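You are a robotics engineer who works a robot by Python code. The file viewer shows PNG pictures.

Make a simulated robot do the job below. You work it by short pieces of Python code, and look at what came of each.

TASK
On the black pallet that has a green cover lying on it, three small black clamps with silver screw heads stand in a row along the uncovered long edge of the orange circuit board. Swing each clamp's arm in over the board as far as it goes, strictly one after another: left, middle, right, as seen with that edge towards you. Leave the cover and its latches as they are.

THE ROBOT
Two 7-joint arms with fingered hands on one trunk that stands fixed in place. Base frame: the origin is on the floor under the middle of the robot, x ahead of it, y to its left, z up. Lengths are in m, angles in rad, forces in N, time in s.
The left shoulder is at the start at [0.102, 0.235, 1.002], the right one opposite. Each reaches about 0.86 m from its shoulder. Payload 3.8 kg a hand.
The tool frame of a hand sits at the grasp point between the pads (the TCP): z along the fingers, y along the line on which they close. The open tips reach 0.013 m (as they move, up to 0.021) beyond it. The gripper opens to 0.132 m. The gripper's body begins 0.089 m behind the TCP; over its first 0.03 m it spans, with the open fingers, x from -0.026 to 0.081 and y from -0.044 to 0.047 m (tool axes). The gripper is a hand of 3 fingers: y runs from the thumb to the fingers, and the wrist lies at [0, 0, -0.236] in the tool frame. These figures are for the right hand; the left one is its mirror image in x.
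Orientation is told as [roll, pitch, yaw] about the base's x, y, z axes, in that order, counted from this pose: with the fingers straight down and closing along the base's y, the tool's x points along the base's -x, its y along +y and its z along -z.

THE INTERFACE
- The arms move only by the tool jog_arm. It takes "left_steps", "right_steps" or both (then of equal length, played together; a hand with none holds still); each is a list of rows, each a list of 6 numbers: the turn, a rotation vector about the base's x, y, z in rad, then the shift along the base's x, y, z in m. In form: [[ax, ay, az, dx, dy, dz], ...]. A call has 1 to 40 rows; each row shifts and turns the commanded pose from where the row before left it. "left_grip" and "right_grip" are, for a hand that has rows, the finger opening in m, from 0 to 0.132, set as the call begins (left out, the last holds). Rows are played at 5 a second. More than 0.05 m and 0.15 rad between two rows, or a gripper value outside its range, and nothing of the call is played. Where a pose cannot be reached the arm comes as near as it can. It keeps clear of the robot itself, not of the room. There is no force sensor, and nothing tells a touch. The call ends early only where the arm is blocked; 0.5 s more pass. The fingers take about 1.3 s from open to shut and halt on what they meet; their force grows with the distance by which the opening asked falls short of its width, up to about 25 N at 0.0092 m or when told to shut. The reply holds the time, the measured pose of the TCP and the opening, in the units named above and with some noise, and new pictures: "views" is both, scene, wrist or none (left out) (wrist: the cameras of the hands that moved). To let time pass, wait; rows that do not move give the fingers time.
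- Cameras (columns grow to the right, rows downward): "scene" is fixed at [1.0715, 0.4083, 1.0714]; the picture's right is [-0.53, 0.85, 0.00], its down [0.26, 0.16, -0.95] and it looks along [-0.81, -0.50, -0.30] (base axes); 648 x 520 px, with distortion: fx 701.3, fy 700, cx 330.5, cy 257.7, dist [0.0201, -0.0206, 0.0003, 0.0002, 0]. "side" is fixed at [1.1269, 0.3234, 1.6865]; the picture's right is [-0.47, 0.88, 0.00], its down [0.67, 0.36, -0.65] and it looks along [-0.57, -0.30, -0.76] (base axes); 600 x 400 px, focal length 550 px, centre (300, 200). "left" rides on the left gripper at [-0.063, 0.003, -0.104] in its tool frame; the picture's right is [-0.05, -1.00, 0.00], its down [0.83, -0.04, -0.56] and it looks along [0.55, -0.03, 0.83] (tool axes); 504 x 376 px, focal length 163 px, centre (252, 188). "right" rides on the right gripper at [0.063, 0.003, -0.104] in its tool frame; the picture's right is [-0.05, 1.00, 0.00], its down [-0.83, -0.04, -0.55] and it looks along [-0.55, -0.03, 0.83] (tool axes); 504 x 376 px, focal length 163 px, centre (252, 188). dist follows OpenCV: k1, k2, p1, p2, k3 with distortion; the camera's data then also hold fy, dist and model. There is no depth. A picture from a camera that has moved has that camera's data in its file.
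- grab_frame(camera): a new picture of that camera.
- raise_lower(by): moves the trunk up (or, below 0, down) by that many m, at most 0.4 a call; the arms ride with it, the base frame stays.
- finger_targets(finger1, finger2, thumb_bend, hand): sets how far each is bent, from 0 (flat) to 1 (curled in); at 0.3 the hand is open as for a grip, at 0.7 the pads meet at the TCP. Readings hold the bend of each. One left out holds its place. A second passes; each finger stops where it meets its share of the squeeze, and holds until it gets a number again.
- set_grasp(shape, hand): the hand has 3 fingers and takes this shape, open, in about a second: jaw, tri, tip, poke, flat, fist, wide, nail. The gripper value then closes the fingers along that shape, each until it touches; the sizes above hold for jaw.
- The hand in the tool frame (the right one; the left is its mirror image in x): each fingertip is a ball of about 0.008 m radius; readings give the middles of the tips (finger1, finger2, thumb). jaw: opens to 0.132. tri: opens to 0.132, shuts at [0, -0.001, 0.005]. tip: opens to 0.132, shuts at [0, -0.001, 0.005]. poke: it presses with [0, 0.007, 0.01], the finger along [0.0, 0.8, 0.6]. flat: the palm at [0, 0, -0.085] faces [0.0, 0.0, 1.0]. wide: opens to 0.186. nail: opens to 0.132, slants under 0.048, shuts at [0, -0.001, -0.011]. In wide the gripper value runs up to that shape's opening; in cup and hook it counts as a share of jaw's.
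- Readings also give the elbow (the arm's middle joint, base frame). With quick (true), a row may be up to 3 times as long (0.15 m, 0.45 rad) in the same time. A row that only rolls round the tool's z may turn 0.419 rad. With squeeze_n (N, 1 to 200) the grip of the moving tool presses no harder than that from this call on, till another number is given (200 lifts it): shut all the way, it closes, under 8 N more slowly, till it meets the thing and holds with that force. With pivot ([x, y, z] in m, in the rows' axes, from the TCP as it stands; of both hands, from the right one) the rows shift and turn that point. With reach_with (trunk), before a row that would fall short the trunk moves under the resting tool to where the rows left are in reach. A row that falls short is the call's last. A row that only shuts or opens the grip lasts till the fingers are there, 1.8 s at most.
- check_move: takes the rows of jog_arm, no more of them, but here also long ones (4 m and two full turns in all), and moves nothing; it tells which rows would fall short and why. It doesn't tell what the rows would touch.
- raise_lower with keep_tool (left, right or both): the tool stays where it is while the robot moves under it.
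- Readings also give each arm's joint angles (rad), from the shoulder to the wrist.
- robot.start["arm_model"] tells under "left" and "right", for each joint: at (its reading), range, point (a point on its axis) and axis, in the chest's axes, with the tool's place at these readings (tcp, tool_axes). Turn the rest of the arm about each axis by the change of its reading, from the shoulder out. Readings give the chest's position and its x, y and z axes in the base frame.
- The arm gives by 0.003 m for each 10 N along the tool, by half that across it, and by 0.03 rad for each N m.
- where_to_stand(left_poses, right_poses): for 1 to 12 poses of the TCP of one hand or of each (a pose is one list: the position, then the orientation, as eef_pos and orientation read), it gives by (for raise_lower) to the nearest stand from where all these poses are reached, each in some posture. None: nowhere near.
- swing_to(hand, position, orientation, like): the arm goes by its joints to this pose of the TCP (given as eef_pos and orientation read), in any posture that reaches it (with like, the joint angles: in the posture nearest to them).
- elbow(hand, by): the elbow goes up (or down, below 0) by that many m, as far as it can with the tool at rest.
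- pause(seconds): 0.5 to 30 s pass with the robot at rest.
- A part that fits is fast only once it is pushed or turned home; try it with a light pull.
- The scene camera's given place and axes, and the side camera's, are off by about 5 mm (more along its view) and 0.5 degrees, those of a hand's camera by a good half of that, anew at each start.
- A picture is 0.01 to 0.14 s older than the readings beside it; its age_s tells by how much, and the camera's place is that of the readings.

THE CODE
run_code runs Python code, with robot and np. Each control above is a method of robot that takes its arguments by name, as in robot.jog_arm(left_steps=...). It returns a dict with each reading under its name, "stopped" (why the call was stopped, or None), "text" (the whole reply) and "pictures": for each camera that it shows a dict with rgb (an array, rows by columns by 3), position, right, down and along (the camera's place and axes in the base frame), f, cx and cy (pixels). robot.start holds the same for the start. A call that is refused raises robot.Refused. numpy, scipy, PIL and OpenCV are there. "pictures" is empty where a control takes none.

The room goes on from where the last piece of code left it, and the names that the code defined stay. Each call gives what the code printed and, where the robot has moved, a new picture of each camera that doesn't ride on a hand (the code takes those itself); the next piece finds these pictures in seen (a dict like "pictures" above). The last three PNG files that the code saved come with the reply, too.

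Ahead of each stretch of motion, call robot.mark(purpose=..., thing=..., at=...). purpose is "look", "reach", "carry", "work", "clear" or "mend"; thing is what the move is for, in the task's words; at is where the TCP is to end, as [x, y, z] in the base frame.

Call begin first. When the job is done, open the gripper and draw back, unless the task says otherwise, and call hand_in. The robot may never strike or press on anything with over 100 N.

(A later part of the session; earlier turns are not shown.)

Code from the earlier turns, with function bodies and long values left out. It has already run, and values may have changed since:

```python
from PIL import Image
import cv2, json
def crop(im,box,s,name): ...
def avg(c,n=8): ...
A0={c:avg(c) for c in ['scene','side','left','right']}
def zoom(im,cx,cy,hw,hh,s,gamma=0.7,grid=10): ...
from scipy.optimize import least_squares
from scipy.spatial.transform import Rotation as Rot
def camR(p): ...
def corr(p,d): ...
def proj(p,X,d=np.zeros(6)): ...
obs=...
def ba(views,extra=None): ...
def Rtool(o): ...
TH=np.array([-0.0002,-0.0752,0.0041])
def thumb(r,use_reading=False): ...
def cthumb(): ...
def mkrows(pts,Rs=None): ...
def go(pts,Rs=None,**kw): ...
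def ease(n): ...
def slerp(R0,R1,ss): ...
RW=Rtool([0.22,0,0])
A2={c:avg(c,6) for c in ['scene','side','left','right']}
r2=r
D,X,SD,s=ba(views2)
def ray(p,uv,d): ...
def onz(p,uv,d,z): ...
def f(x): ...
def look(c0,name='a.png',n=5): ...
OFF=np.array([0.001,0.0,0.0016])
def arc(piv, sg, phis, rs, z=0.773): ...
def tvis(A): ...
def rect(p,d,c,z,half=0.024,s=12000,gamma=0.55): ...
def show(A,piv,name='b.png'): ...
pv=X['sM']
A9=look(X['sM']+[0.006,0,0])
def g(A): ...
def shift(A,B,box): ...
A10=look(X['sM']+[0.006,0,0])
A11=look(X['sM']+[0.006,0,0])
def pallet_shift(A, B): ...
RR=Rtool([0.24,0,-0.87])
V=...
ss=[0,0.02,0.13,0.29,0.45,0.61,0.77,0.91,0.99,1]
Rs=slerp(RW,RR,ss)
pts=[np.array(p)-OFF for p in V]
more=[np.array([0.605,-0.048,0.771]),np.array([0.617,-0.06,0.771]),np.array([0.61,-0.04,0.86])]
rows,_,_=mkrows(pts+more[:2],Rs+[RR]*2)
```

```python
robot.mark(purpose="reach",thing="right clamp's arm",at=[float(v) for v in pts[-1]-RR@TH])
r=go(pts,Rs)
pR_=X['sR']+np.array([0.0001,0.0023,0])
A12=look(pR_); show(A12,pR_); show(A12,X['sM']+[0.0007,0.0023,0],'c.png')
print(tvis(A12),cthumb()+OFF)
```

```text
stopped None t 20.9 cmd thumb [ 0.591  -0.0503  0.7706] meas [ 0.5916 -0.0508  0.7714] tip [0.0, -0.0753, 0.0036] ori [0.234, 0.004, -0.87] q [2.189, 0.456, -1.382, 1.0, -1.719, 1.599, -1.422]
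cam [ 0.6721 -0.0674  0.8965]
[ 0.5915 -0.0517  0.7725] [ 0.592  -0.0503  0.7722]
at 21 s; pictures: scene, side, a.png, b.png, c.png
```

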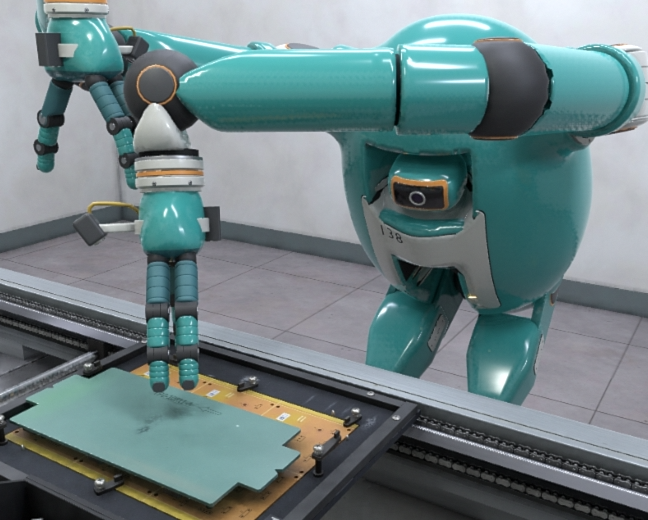

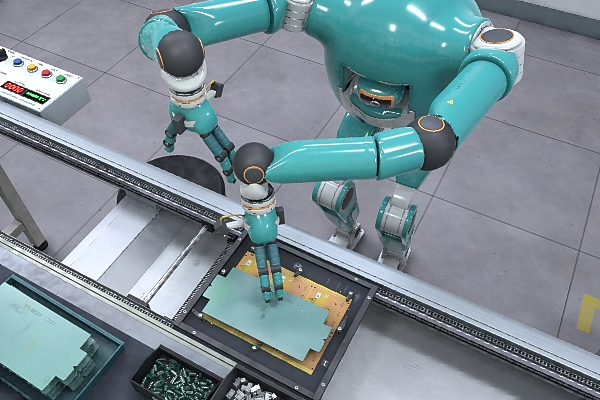

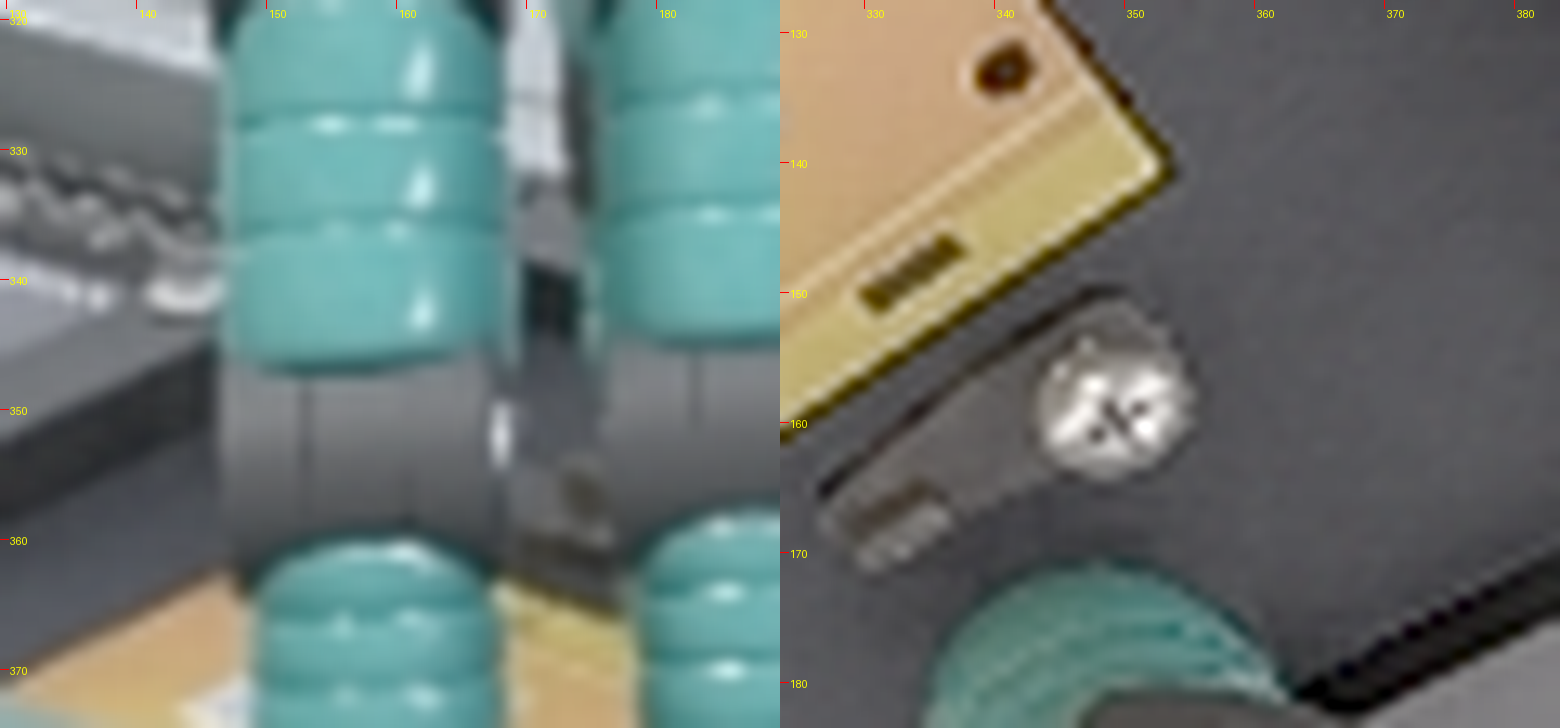

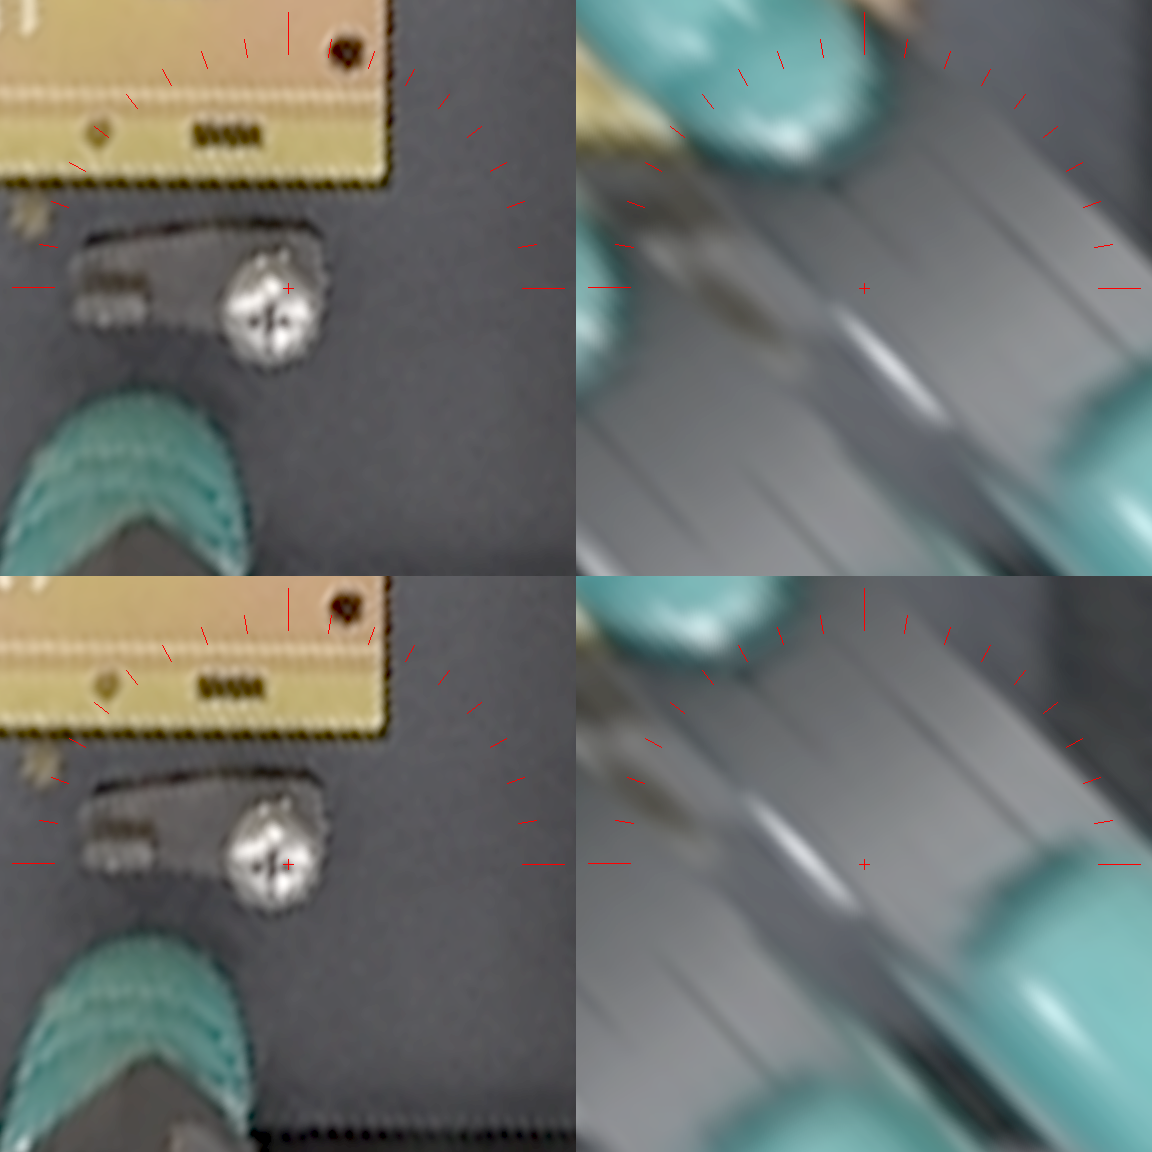

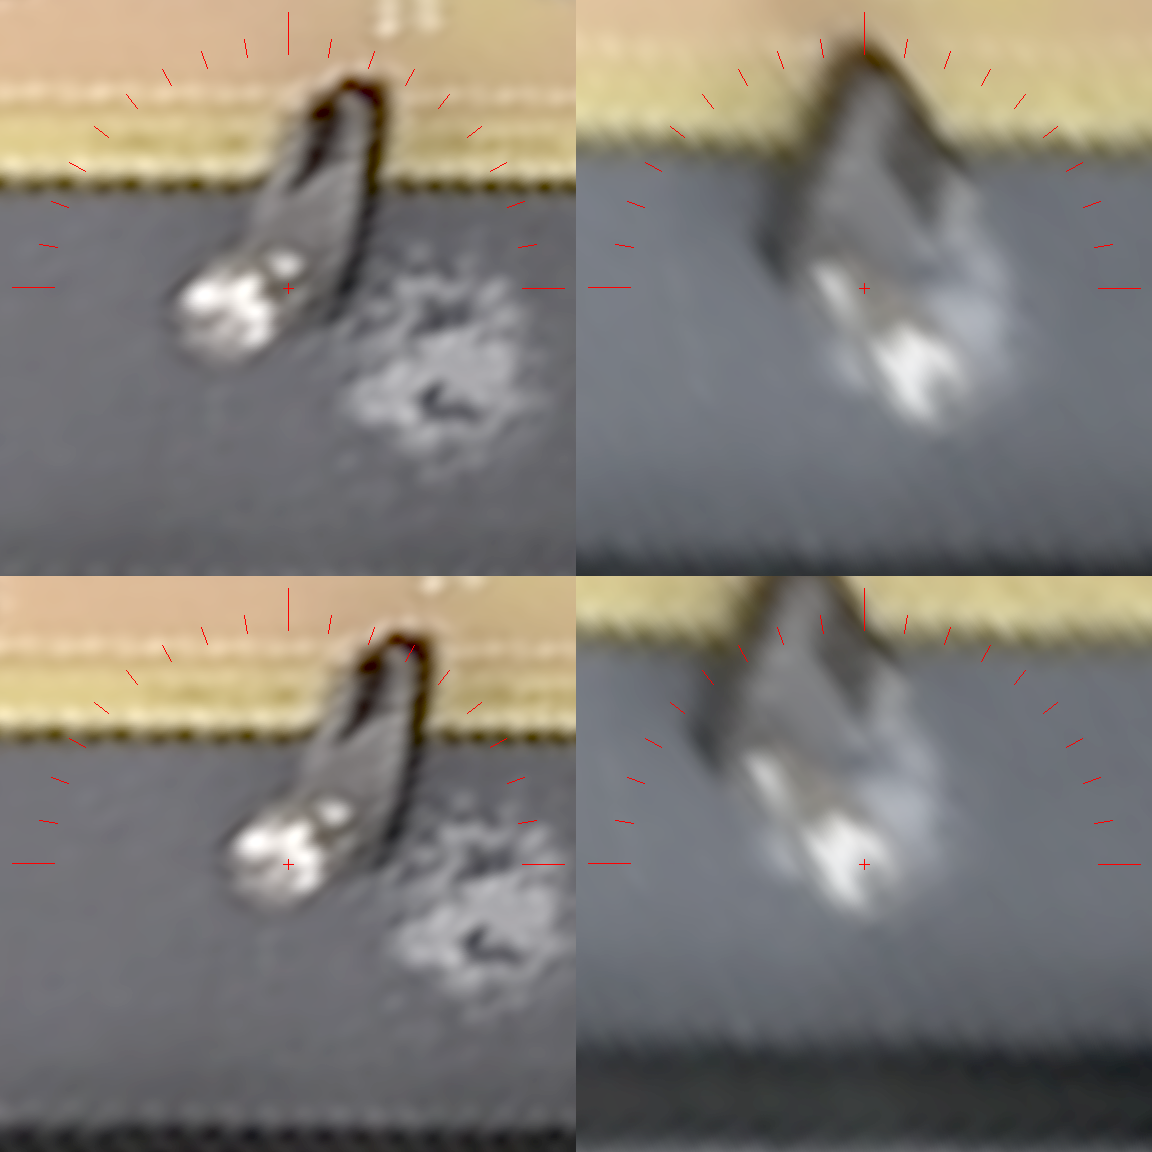

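```python
pv=pR_+np.array([0.0004,0.0020,0])
phis=[-41,-29,-16,-3,10,22,33,43,50,55]; rs=np.array([16.0,15.5,15.2,14.9,14.8,15.0,15.2,15.4,15.5,15.5])/1000
pts=arc(pv,+1,phis,rs,z=0.7718)
robot.mark(purpose="work",thing="right clamp's arm",at=[float(v) for v in pts[-1]-RR@TH])
r=go(pts)
def lookR(name='a.png'):
    A={c:avg(c,5) for c in ['scene','left','right']}
    v=proj(A['left'],pR_+[0.006,0,0],D['left'])
    Image.fromarray(np.hstack([zoom(A['left']['rgb'],v[0]-2,v[1],30,24,12,0.55,10),rect(A['left'],D['left'],pR_,0.7645),rect(A['right'],D['right'],pR_,0.7645)])).save(name)
    print(tvis(A),cthumb()+OFF); return A
A13=lookR()
```

```text
stopped None t 23.1 cmd thumb [ 0.6172 -0.0524  0.7702] meas [ 0.6171 -0.0514  0.7726] tip [0.0001, -0.0748, 0.0053] ori [0.236, 0.003, -0.87] q [2.203, 0.375, -1.388, 0.789, -1.723, 1.574, -1.552]
[ 0.6169 -0.0521  0.7732] [ 0.6182 -0.0524  0.7718]
at 23 s; pictures: scene, side, a.png
```

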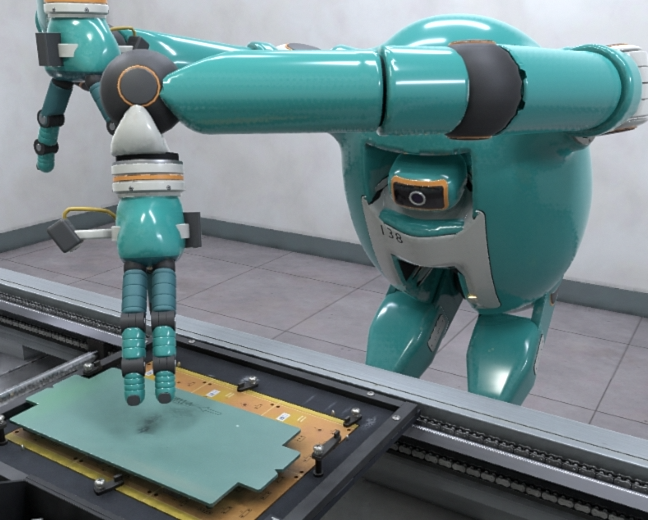

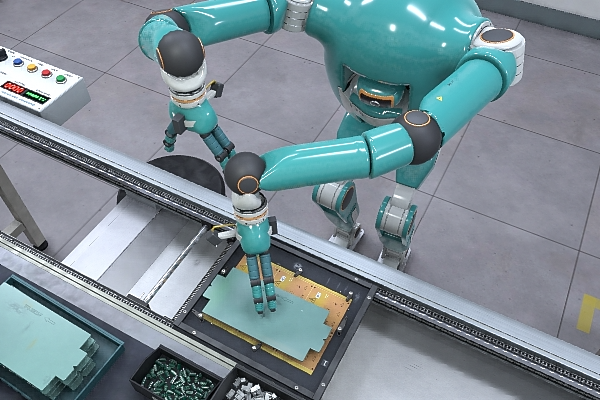

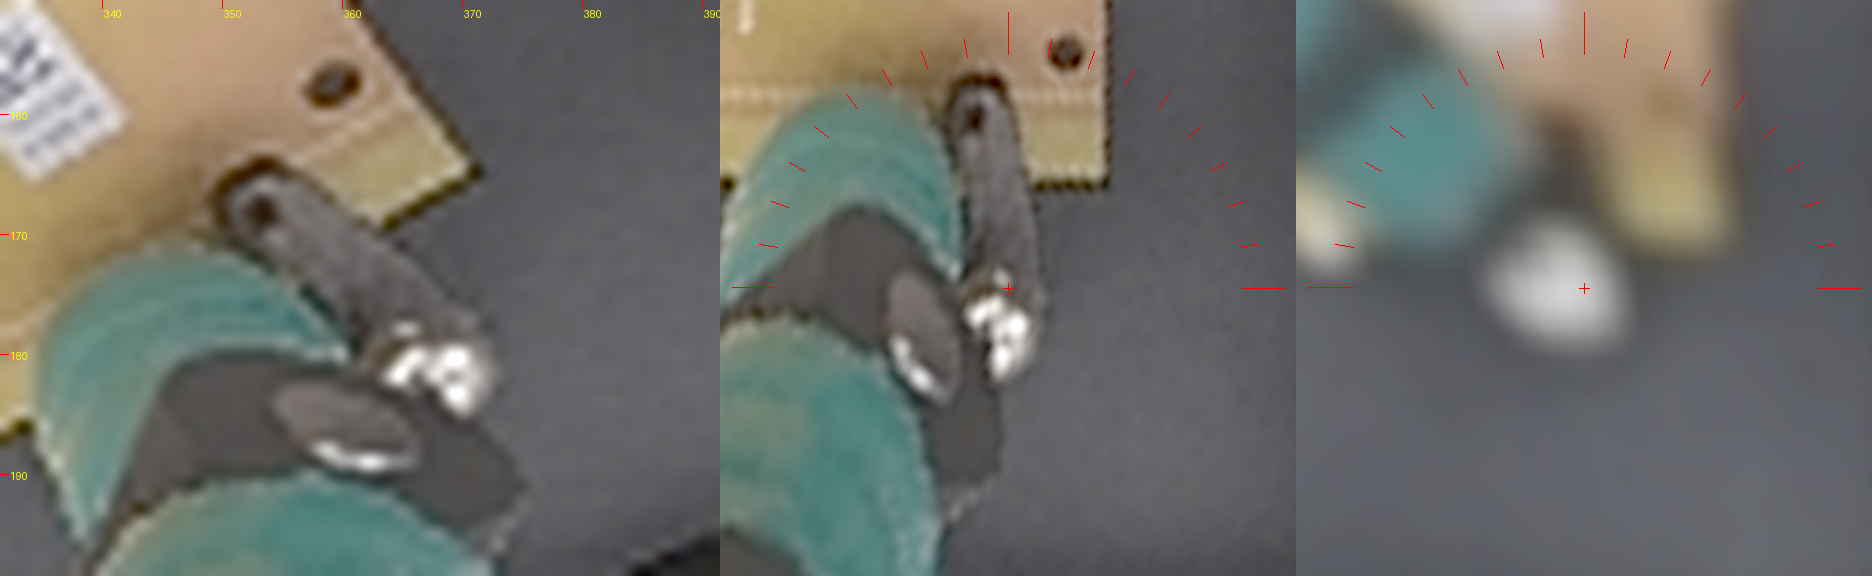

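```python
pts=[np.array([pv[0]+dx,pv[1]+dy,0.7712])-OFF for dx,dy in [(0.0132,0.0076),(0.0135,0.0063),(0.0136,0.0053)]]
robot.mark(purpose="work",thing="right clamp's arm",at=[float(v) for v in pts[-1]-RR@TH])
r=go(pts)
A14=lookR()
print(shift(A13,A14,(290,420,380,480)))
```

```text
stopped None t 24.1 cmd thumb [ 0.6181 -0.056   0.7696] meas [ 0.6189 -0.0547  0.7719] tip [0.0002, -0.0759, 0.0033] ori [0.236, 0.003, -0.871] q [2.204, 0.356, -1.388, 0.756, -1.721, 1.571, -1.566]
[ 0.619  -0.0559  0.7736] [ 0.6191 -0.056   0.7712]
(array([ 0.0015, -0.0025,  1.0043,  0.1925]), np.float64(0.9770253865797556))
at 24 s; pictures: scene, side, a.png
```

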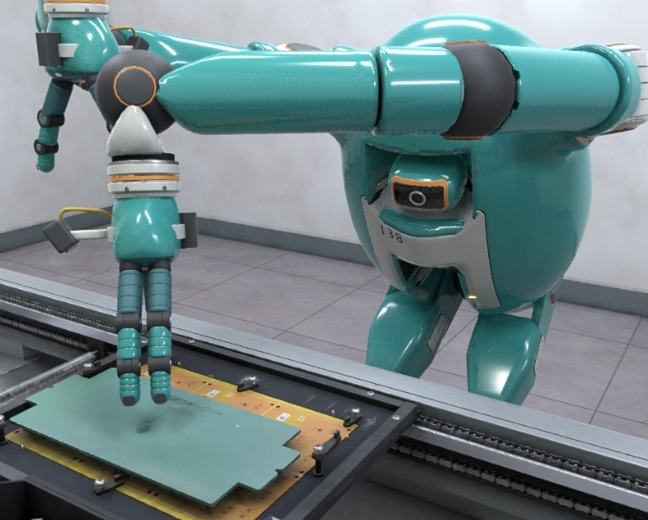

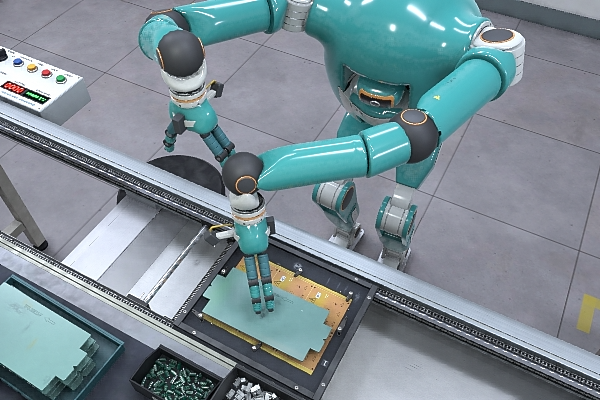

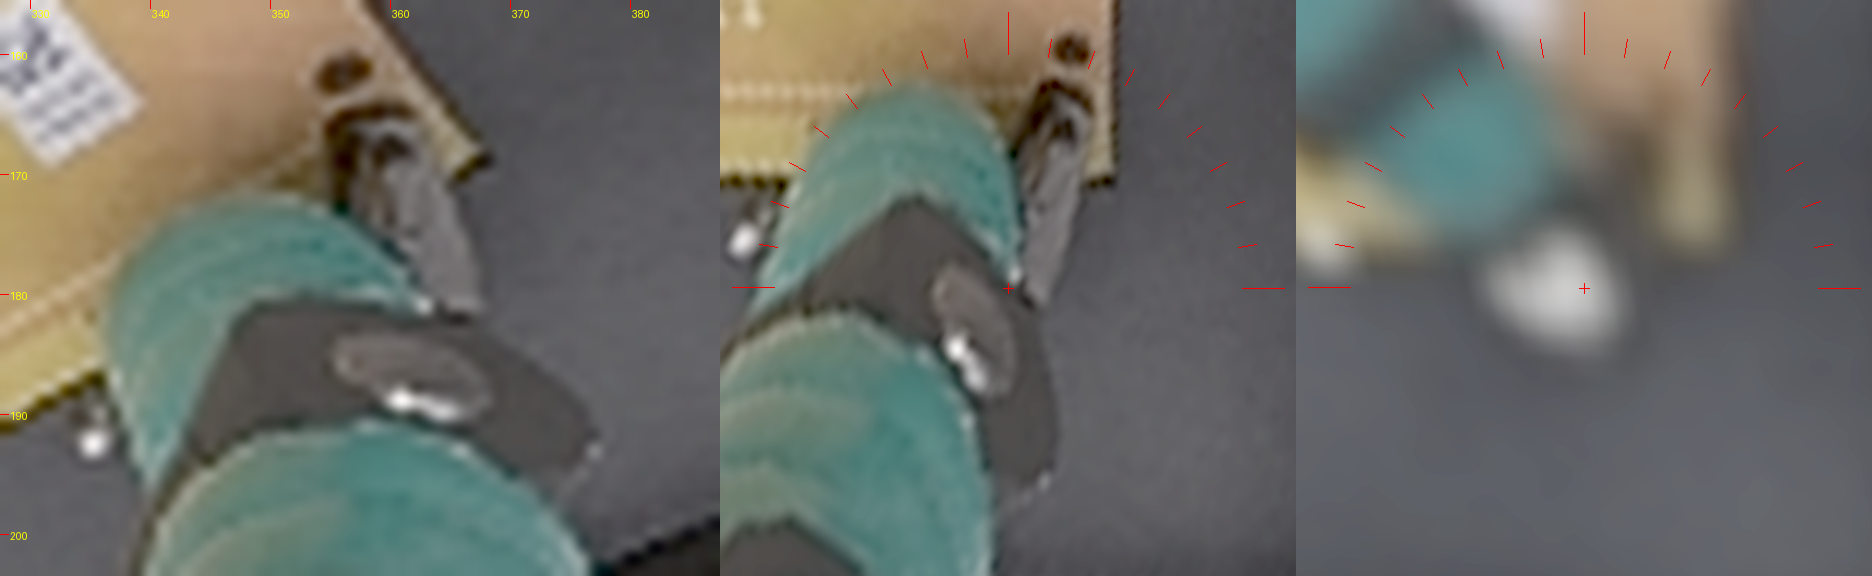

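```python
pts=[np.array(p)-OFF for p in [(0.6197,-0.0572,0.7708),(0.6203,-0.0583,0.7706),(0.6207,-0.0592,0.7706)]]
robot.mark(purpose="work",thing="right clamp's arm",at=[float(v) for v in pts[-1]-RR@TH])
r=go(pts)
A15=lookR()
print(shift(A14,A15,(290,420,380,480)))
```

```text
stopped None t 25.1 cmd thumb [ 0.6197 -0.0592  0.769 ] meas [ 0.6187 -0.0574  0.7721] tip [-0.001, -0.0748, 0.004] ori [0.232, 0.008, -0.879] q [2.208, 0.337, -1.386, 0.723, -1.719, 1.571, -1.588]
[ 0.6193 -0.0581  0.7729] [ 0.6207 -0.0592  0.7706]
(array([-0.8306, -0.1824,  1.0076, -0.1966]), np.float64(3.6392764963060475))
at 25 s; pictures: scene, side, a.png
```

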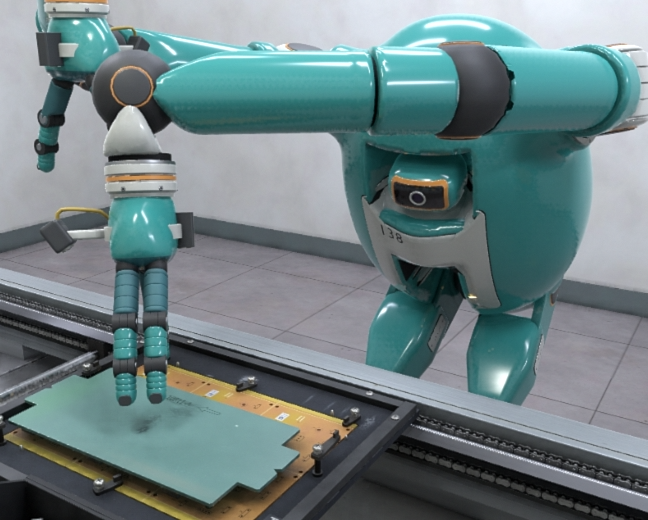

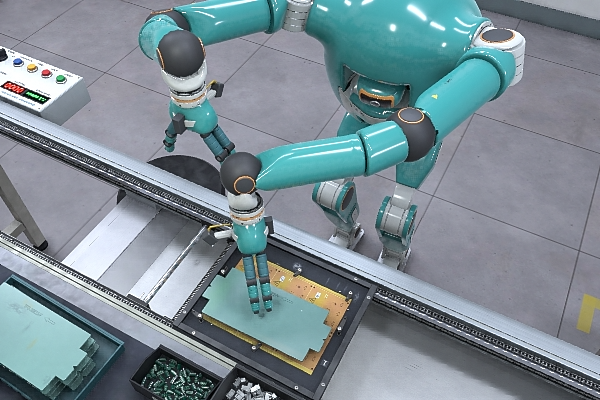

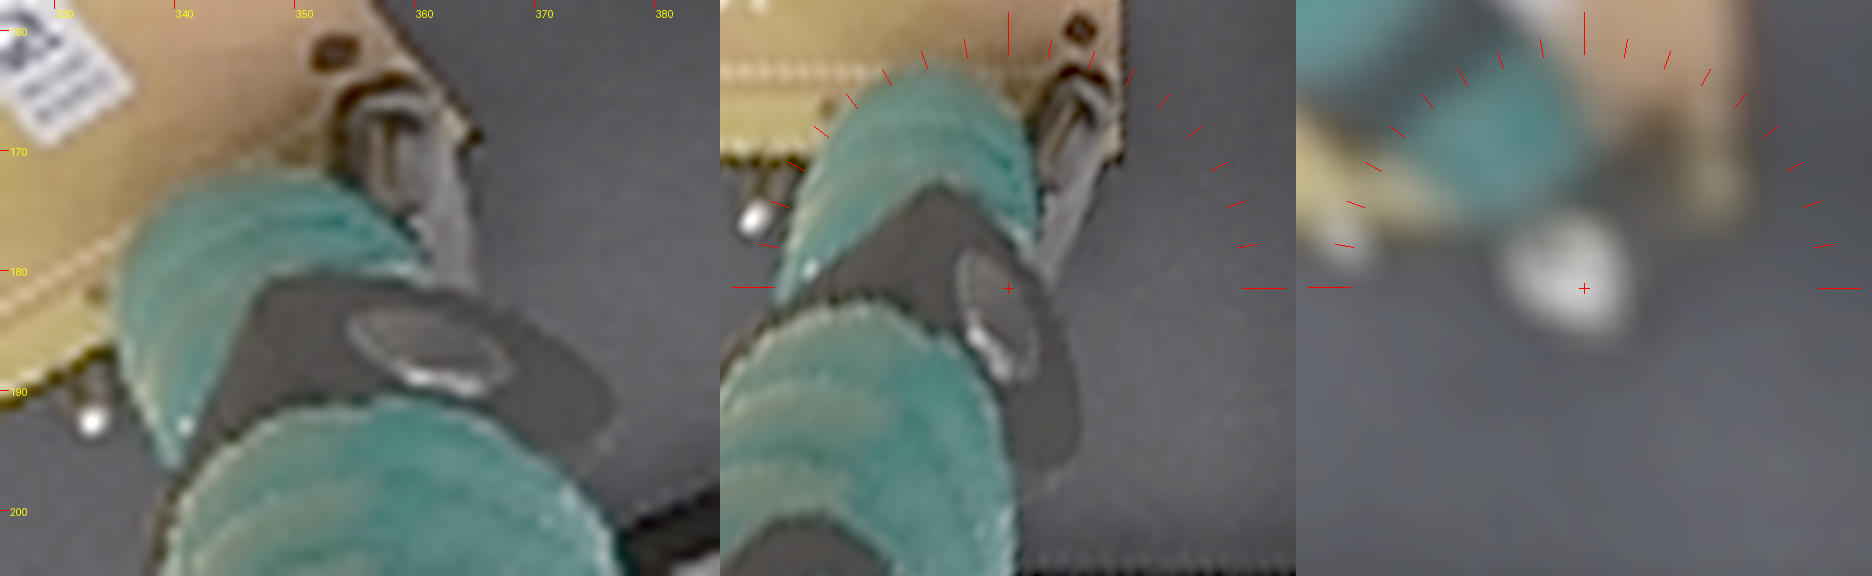

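```python
def blob(p,uv,rad=4,dark=True):
    g_=cv2.cvtColor(p['rgb'],cv2.COLOR_RGB2GRAY).astype(float)
    u,v=uv
    for it in range(4):
        x0,y0=int(round(u))-rad-1,int(round(v))-rad-1
        if x0<0 or y0<0 or x0+2*rad+3>504 or y0+2*rad+3>376: return None
        w=g_[y0:y0+2*rad+3,x0:x0+2*rad+3]; yy,xx=np.mgrid[y0:y0+2*rad+3,x0:x0+2*rad+3]
        m=((xx-u)**2+(yy-v)**2<=(rad+0.5)**2)
        bg=np.percentile(w,75); ww=np.clip(bg*0.85-w,0,None)*m
        if ww.sum()<20: return None
        u,v=(ww*xx).sum()/ww.sum(),(ww*yy).sum()/ww.sum()
    return np.array([u,v])
marks=['L1','L2','LMa','LMb','MRa','MRb','hR','dL','dM','dR']
outs=[]
for nm,A,shf in [('A12',A12,[0.0002,0.003,0]),('A13',A13,[0.0002,0.003,0]),('A14',A14,[0.0002,0.0025,0]),('A15',A15,[0.0015,0.002,0]),('A10',A10,[0,0,0]),('A11',A11,[0.002,0.002,0])]:
    im=A['left']['rgb'].copy(); big=cv2.resize(im,None,fx=2,fy=2,interpolation=cv2.INTER_CUBIC); A['m']={}
    for n in marks:
        uv=proj(A['left'],X[n]+shf,D['left'])
        if not(6<uv[0]<498 and 6<uv[1]<370): continue
        b=blob(A['left'],uv)
        if b is not None:
            A['m'][n]=b; cv2.circle(big,(int(2*b[0]+1),int(2*b[1]+1)),9,(255,0,0),1); cv2.putText(big,n,(int(2*b[0]+8),int(2*b[1]-8)),0,0.4,(255,255,255))
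    outs.append(big[:480])
Image.fromarray(np.vstack([np.hstack(outs[0:2]),np.hstack(outs[2:4]),np.hstack(outs[4:6])])).save('a.png')
```

```text
at 25 s; pictures: none, as the robot has not moved
```

View /workdir/runs/start0/a.png

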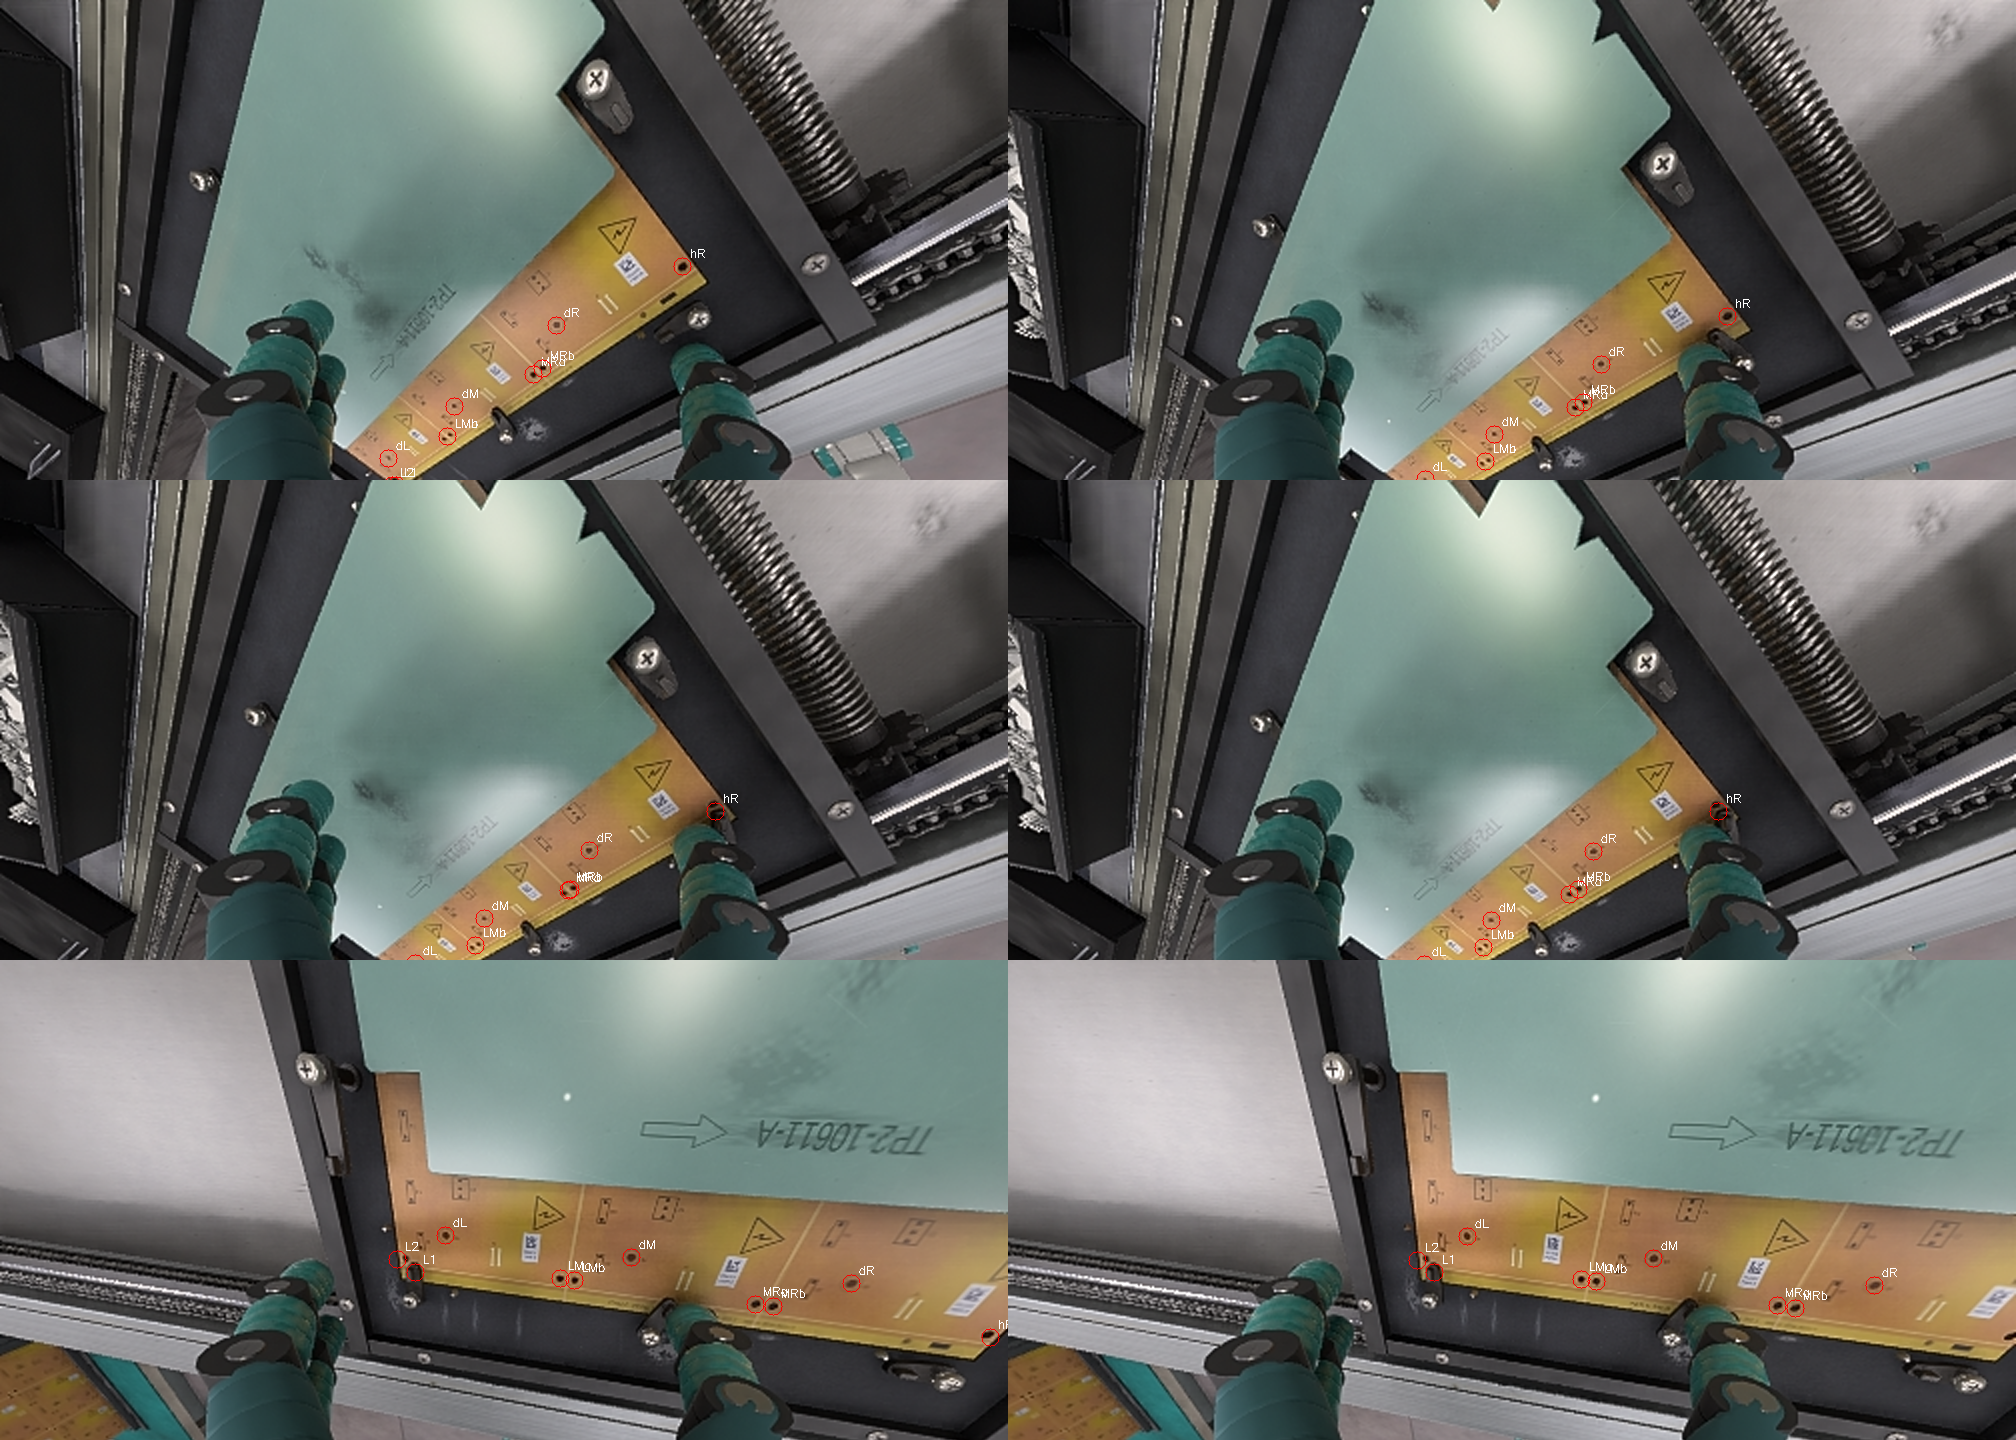

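```python
A12['m'].update(hR=np.array([340.9,132.8]),cR=np.array([353.3,140.5]))
A13['m'].update(hR=np.array([359.2,157.4]),cR=np.array([371.3,164.9]))
A14['m'].update(hR=np.array([356.1,161.5]),cR=np.array([367.9,168.7]))
A15['m'].update(hR=np.array([353.4,161.7]),cR=np.array([365.0,168.7]))
use={'A12':['dL','dM','dR','MRa','MRb','hR','cR'],'A13':['dL','dM','dR','hR','cR'],'A14':['dL','dM','dR','hR','cR'],'A15':['dL','dM','dR','hR','cR'],'A10':['dL','LMa','LMb','dM','MRa','MRb','dR'],'A11':['dL','LMa','LMb','dM','MRa','MRb','dR']}
tips={'A12':[0,-0.0753,0.0036],'A13':[0.0001,-0.0748,0.0053],'A14':[0.0002,-0.0759,0.0033],'A15':[-0.001,-0.0748,0.004],'A10':[-0.0001,-0.0731,0.0057],'A11':[0,-0.0774,0.002]}
t2,R2=corr(A2['left'],D['left']); loc=R2.T@(np.array([0.5932,0.1386,0.7961])-t2)
Rct=R2.T@Rtool(r2['left_orientation'])
for nm,A in [('A10',A10),('A11',A11),('A12',A12),('A13',A13),('A14',A14),('A15',A15)]:
    ns=use[nm]; t,R=corr(A['left'],D['left'])
    def mk(x):
        Rn=Rot.from_rotvec(x[3:]).as_matrix()@R; p=dict(A['left']); p['position']=t+x[:3]; p['right'],p['down'],p['along']=Rn.T; return p,Rn
    def f(x):
        p,_=mk(x); return np.r_[(proj(p,np.array([X[n] for n in ns]))-np.array([A['m'][n] for n in ns])).ravel()/0.25,x[3:]/np.array([.003,.003,.02])]
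    s=least_squares(f,np.zeros(6),x_scale=0.01); p,Rn=mk(s.x)
    sd=np.sqrt(np.diag(np.linalg.inv(s.jac.T@s.jac)))
    th=p['position']+Rn@(loc+Rct@(np.array(tips[nm])-np.array([0.0004,-0.0762,0.0039])))
    print(nm,'cost',round(s.cost,1),'d',s.x,'sd z',round(sd[2],4),'thumb on board frame',th,'height of centre',round(th[2]-X['dM'][2],4))
```

```text
A10 cost 1.1 d [ 0.0008  0.0002  0.0006 -0.0018 -0.     -0.0001] sd z 0.0003 thumb on board frame [0.6168 0.0331 0.77  ] height of centre 0.0088
A11 cost 0.6 d [-0.0015 -0.001   0.0008 -0.0011  0.0001  0.0049] sd z 0.0003 thumb on board frame [0.6168 0.0338 0.7737] height of centre 0.0125
A12 cost 23.6 d [ 0.0004 -0.0021  0.0011 -0.0017  0.0001  0.0094] sd z 0.0004 thumb on board frame [ 0.5926 -0.0546  0.774 ] height of centre 0.0128
A13 cost 16.8 d [ 0.0012 -0.0018  0.0007 -0.0021  0.0001  0.0091] sd z 0.0005 thumb on board frame [ 0.6193 -0.0541  0.7728] height of centre 0.0116
A14 cost 16.0 d [ 0.0005 -0.0014 -0.0002 -0.002   0.0002  0.0099] sd z 0.0005 thumb on board frame [ 0.6195 -0.0584  0.774 ] height of centre 0.0128
A15 cost 19.3 d [-0.0007 -0.001   0.0009 -0.0029  0.0004  0.0058] sd z 0.0005 thumb on board frame [ 0.6205 -0.0601  0.774 ] height of centre 0.0127
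at 25 s; pictures: none, as the robot has not moved
```

```python
B={c:avg(c,12) for c in ['left','right','side']}
Image.fromarray(np.hstack([zoom(A['left']['rgb'],355,175,20,18,15,0.5,10) for A in [A13,A14,B]])).save('a.png')
Image.fromarray(np.hstack([zoom(A['right']['rgb'],330,143,18,15,17,0.6,10) for A in [A13,A14,B]])).save('b.png')
Image.fromarray(zoom(B['side']['rgb'],255,252,25,25,16,0.7,10)).save('c.png')
```

```text
at 25 s; pictures: a.png, b.png, c.png
```

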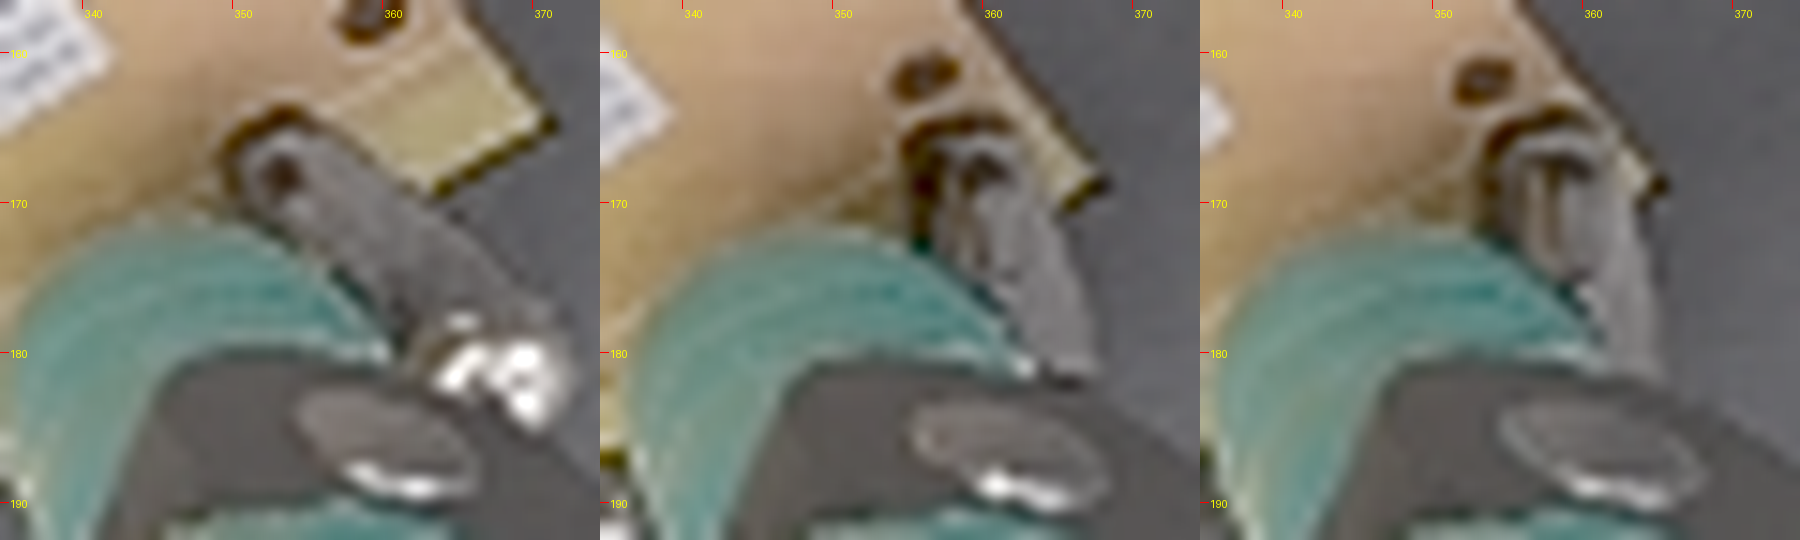

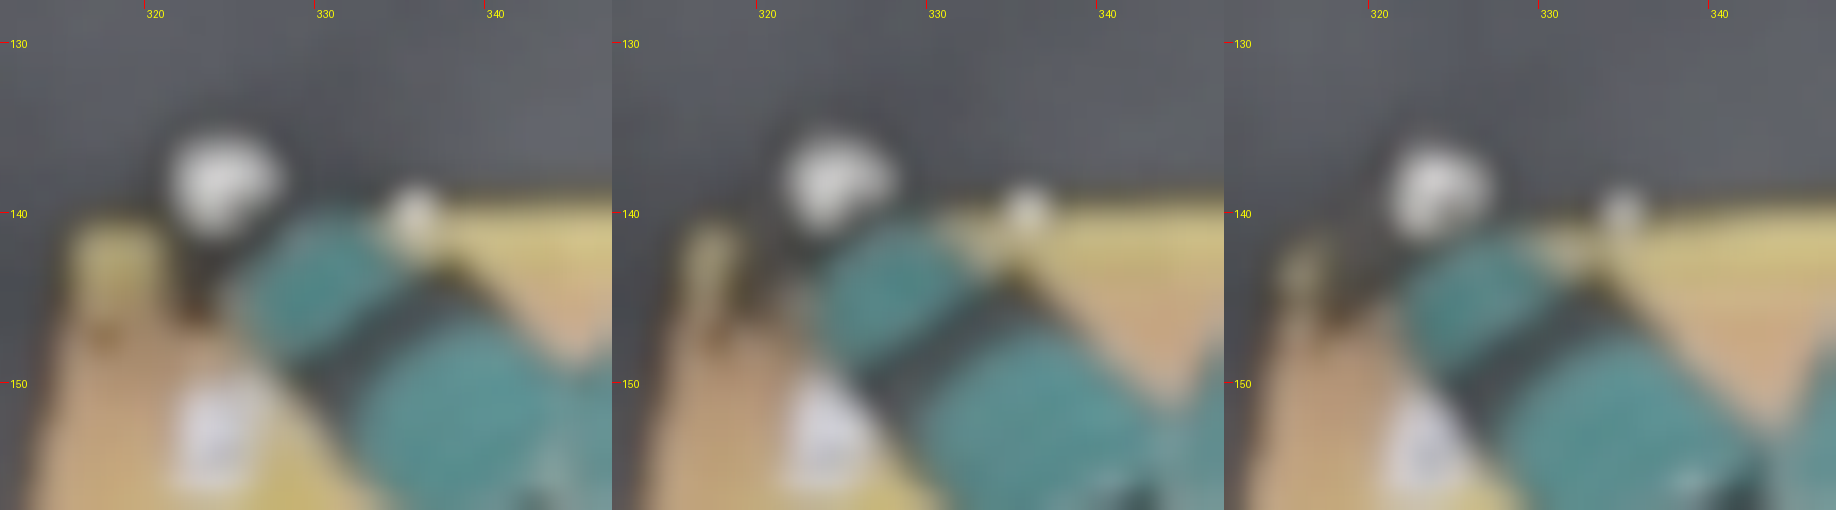

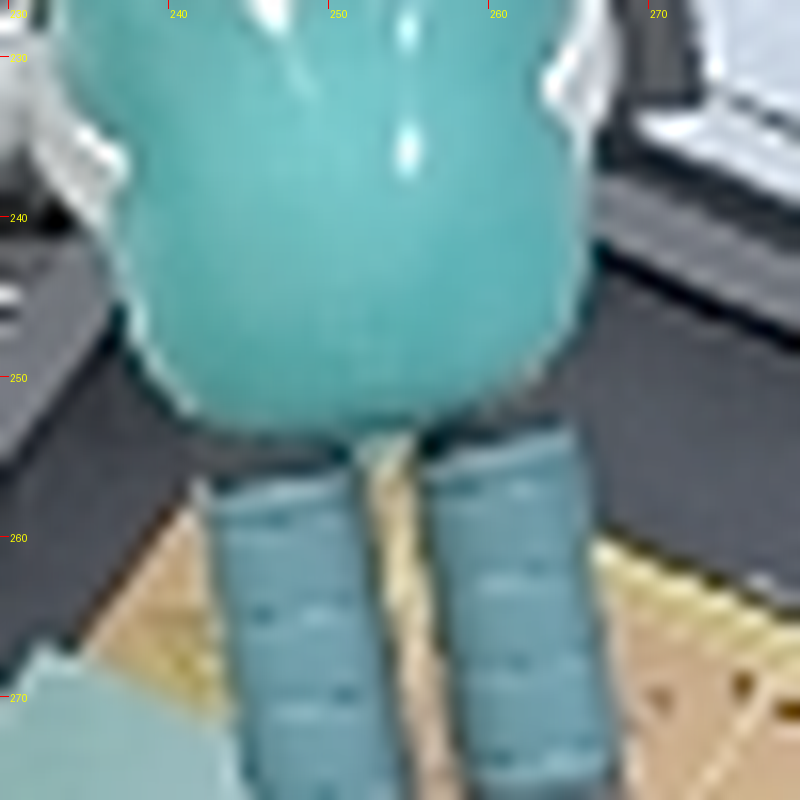

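```python
u_=np.array([0.94,-0.342,0]); n_=np.array([0.342,0.94,0]); c0=cthumb()
pts=[c0+(a*n_+b*u_)/1000 for a,b in [(3.0,0.3),(3.2,2.6),(1.0,2.9),(-0.8,2.8),(-2.2,2.6)]]
robot.mark(purpose="work",thing="right clamp's arm",at=[float(v) for v in pts[-1]-RR@TH])
r=go(pts)
A16=lookR()
print(shift(A15,A16,(290,420,380,480)))
Image.fromarray(np.hstack([zoom(A['left']['rgb'],352,175,22,20,15,0.5,10) for A in [B,A16]])).save('b.png')
```

```text
stopped None t 26.6 cmd thumb [ 0.6214 -0.0622  0.769 ] meas [ 0.6221 -0.0605  0.7695] tip [0.0008, -0.073, 0.0054] ori [0.24, 0.005, -0.869] q [2.211, 0.316, -1.391, 0.688, -1.724, 1.564, -1.592]
[ 0.623  -0.0609  0.7704] [ 0.6224 -0.0622  0.7706]
(array([-0.0008,  0.0022,  1.0053,  0.2022]), np.float64(1.057153137163135))
at 27 s; pictures: scene, side, a.png, b.png
```

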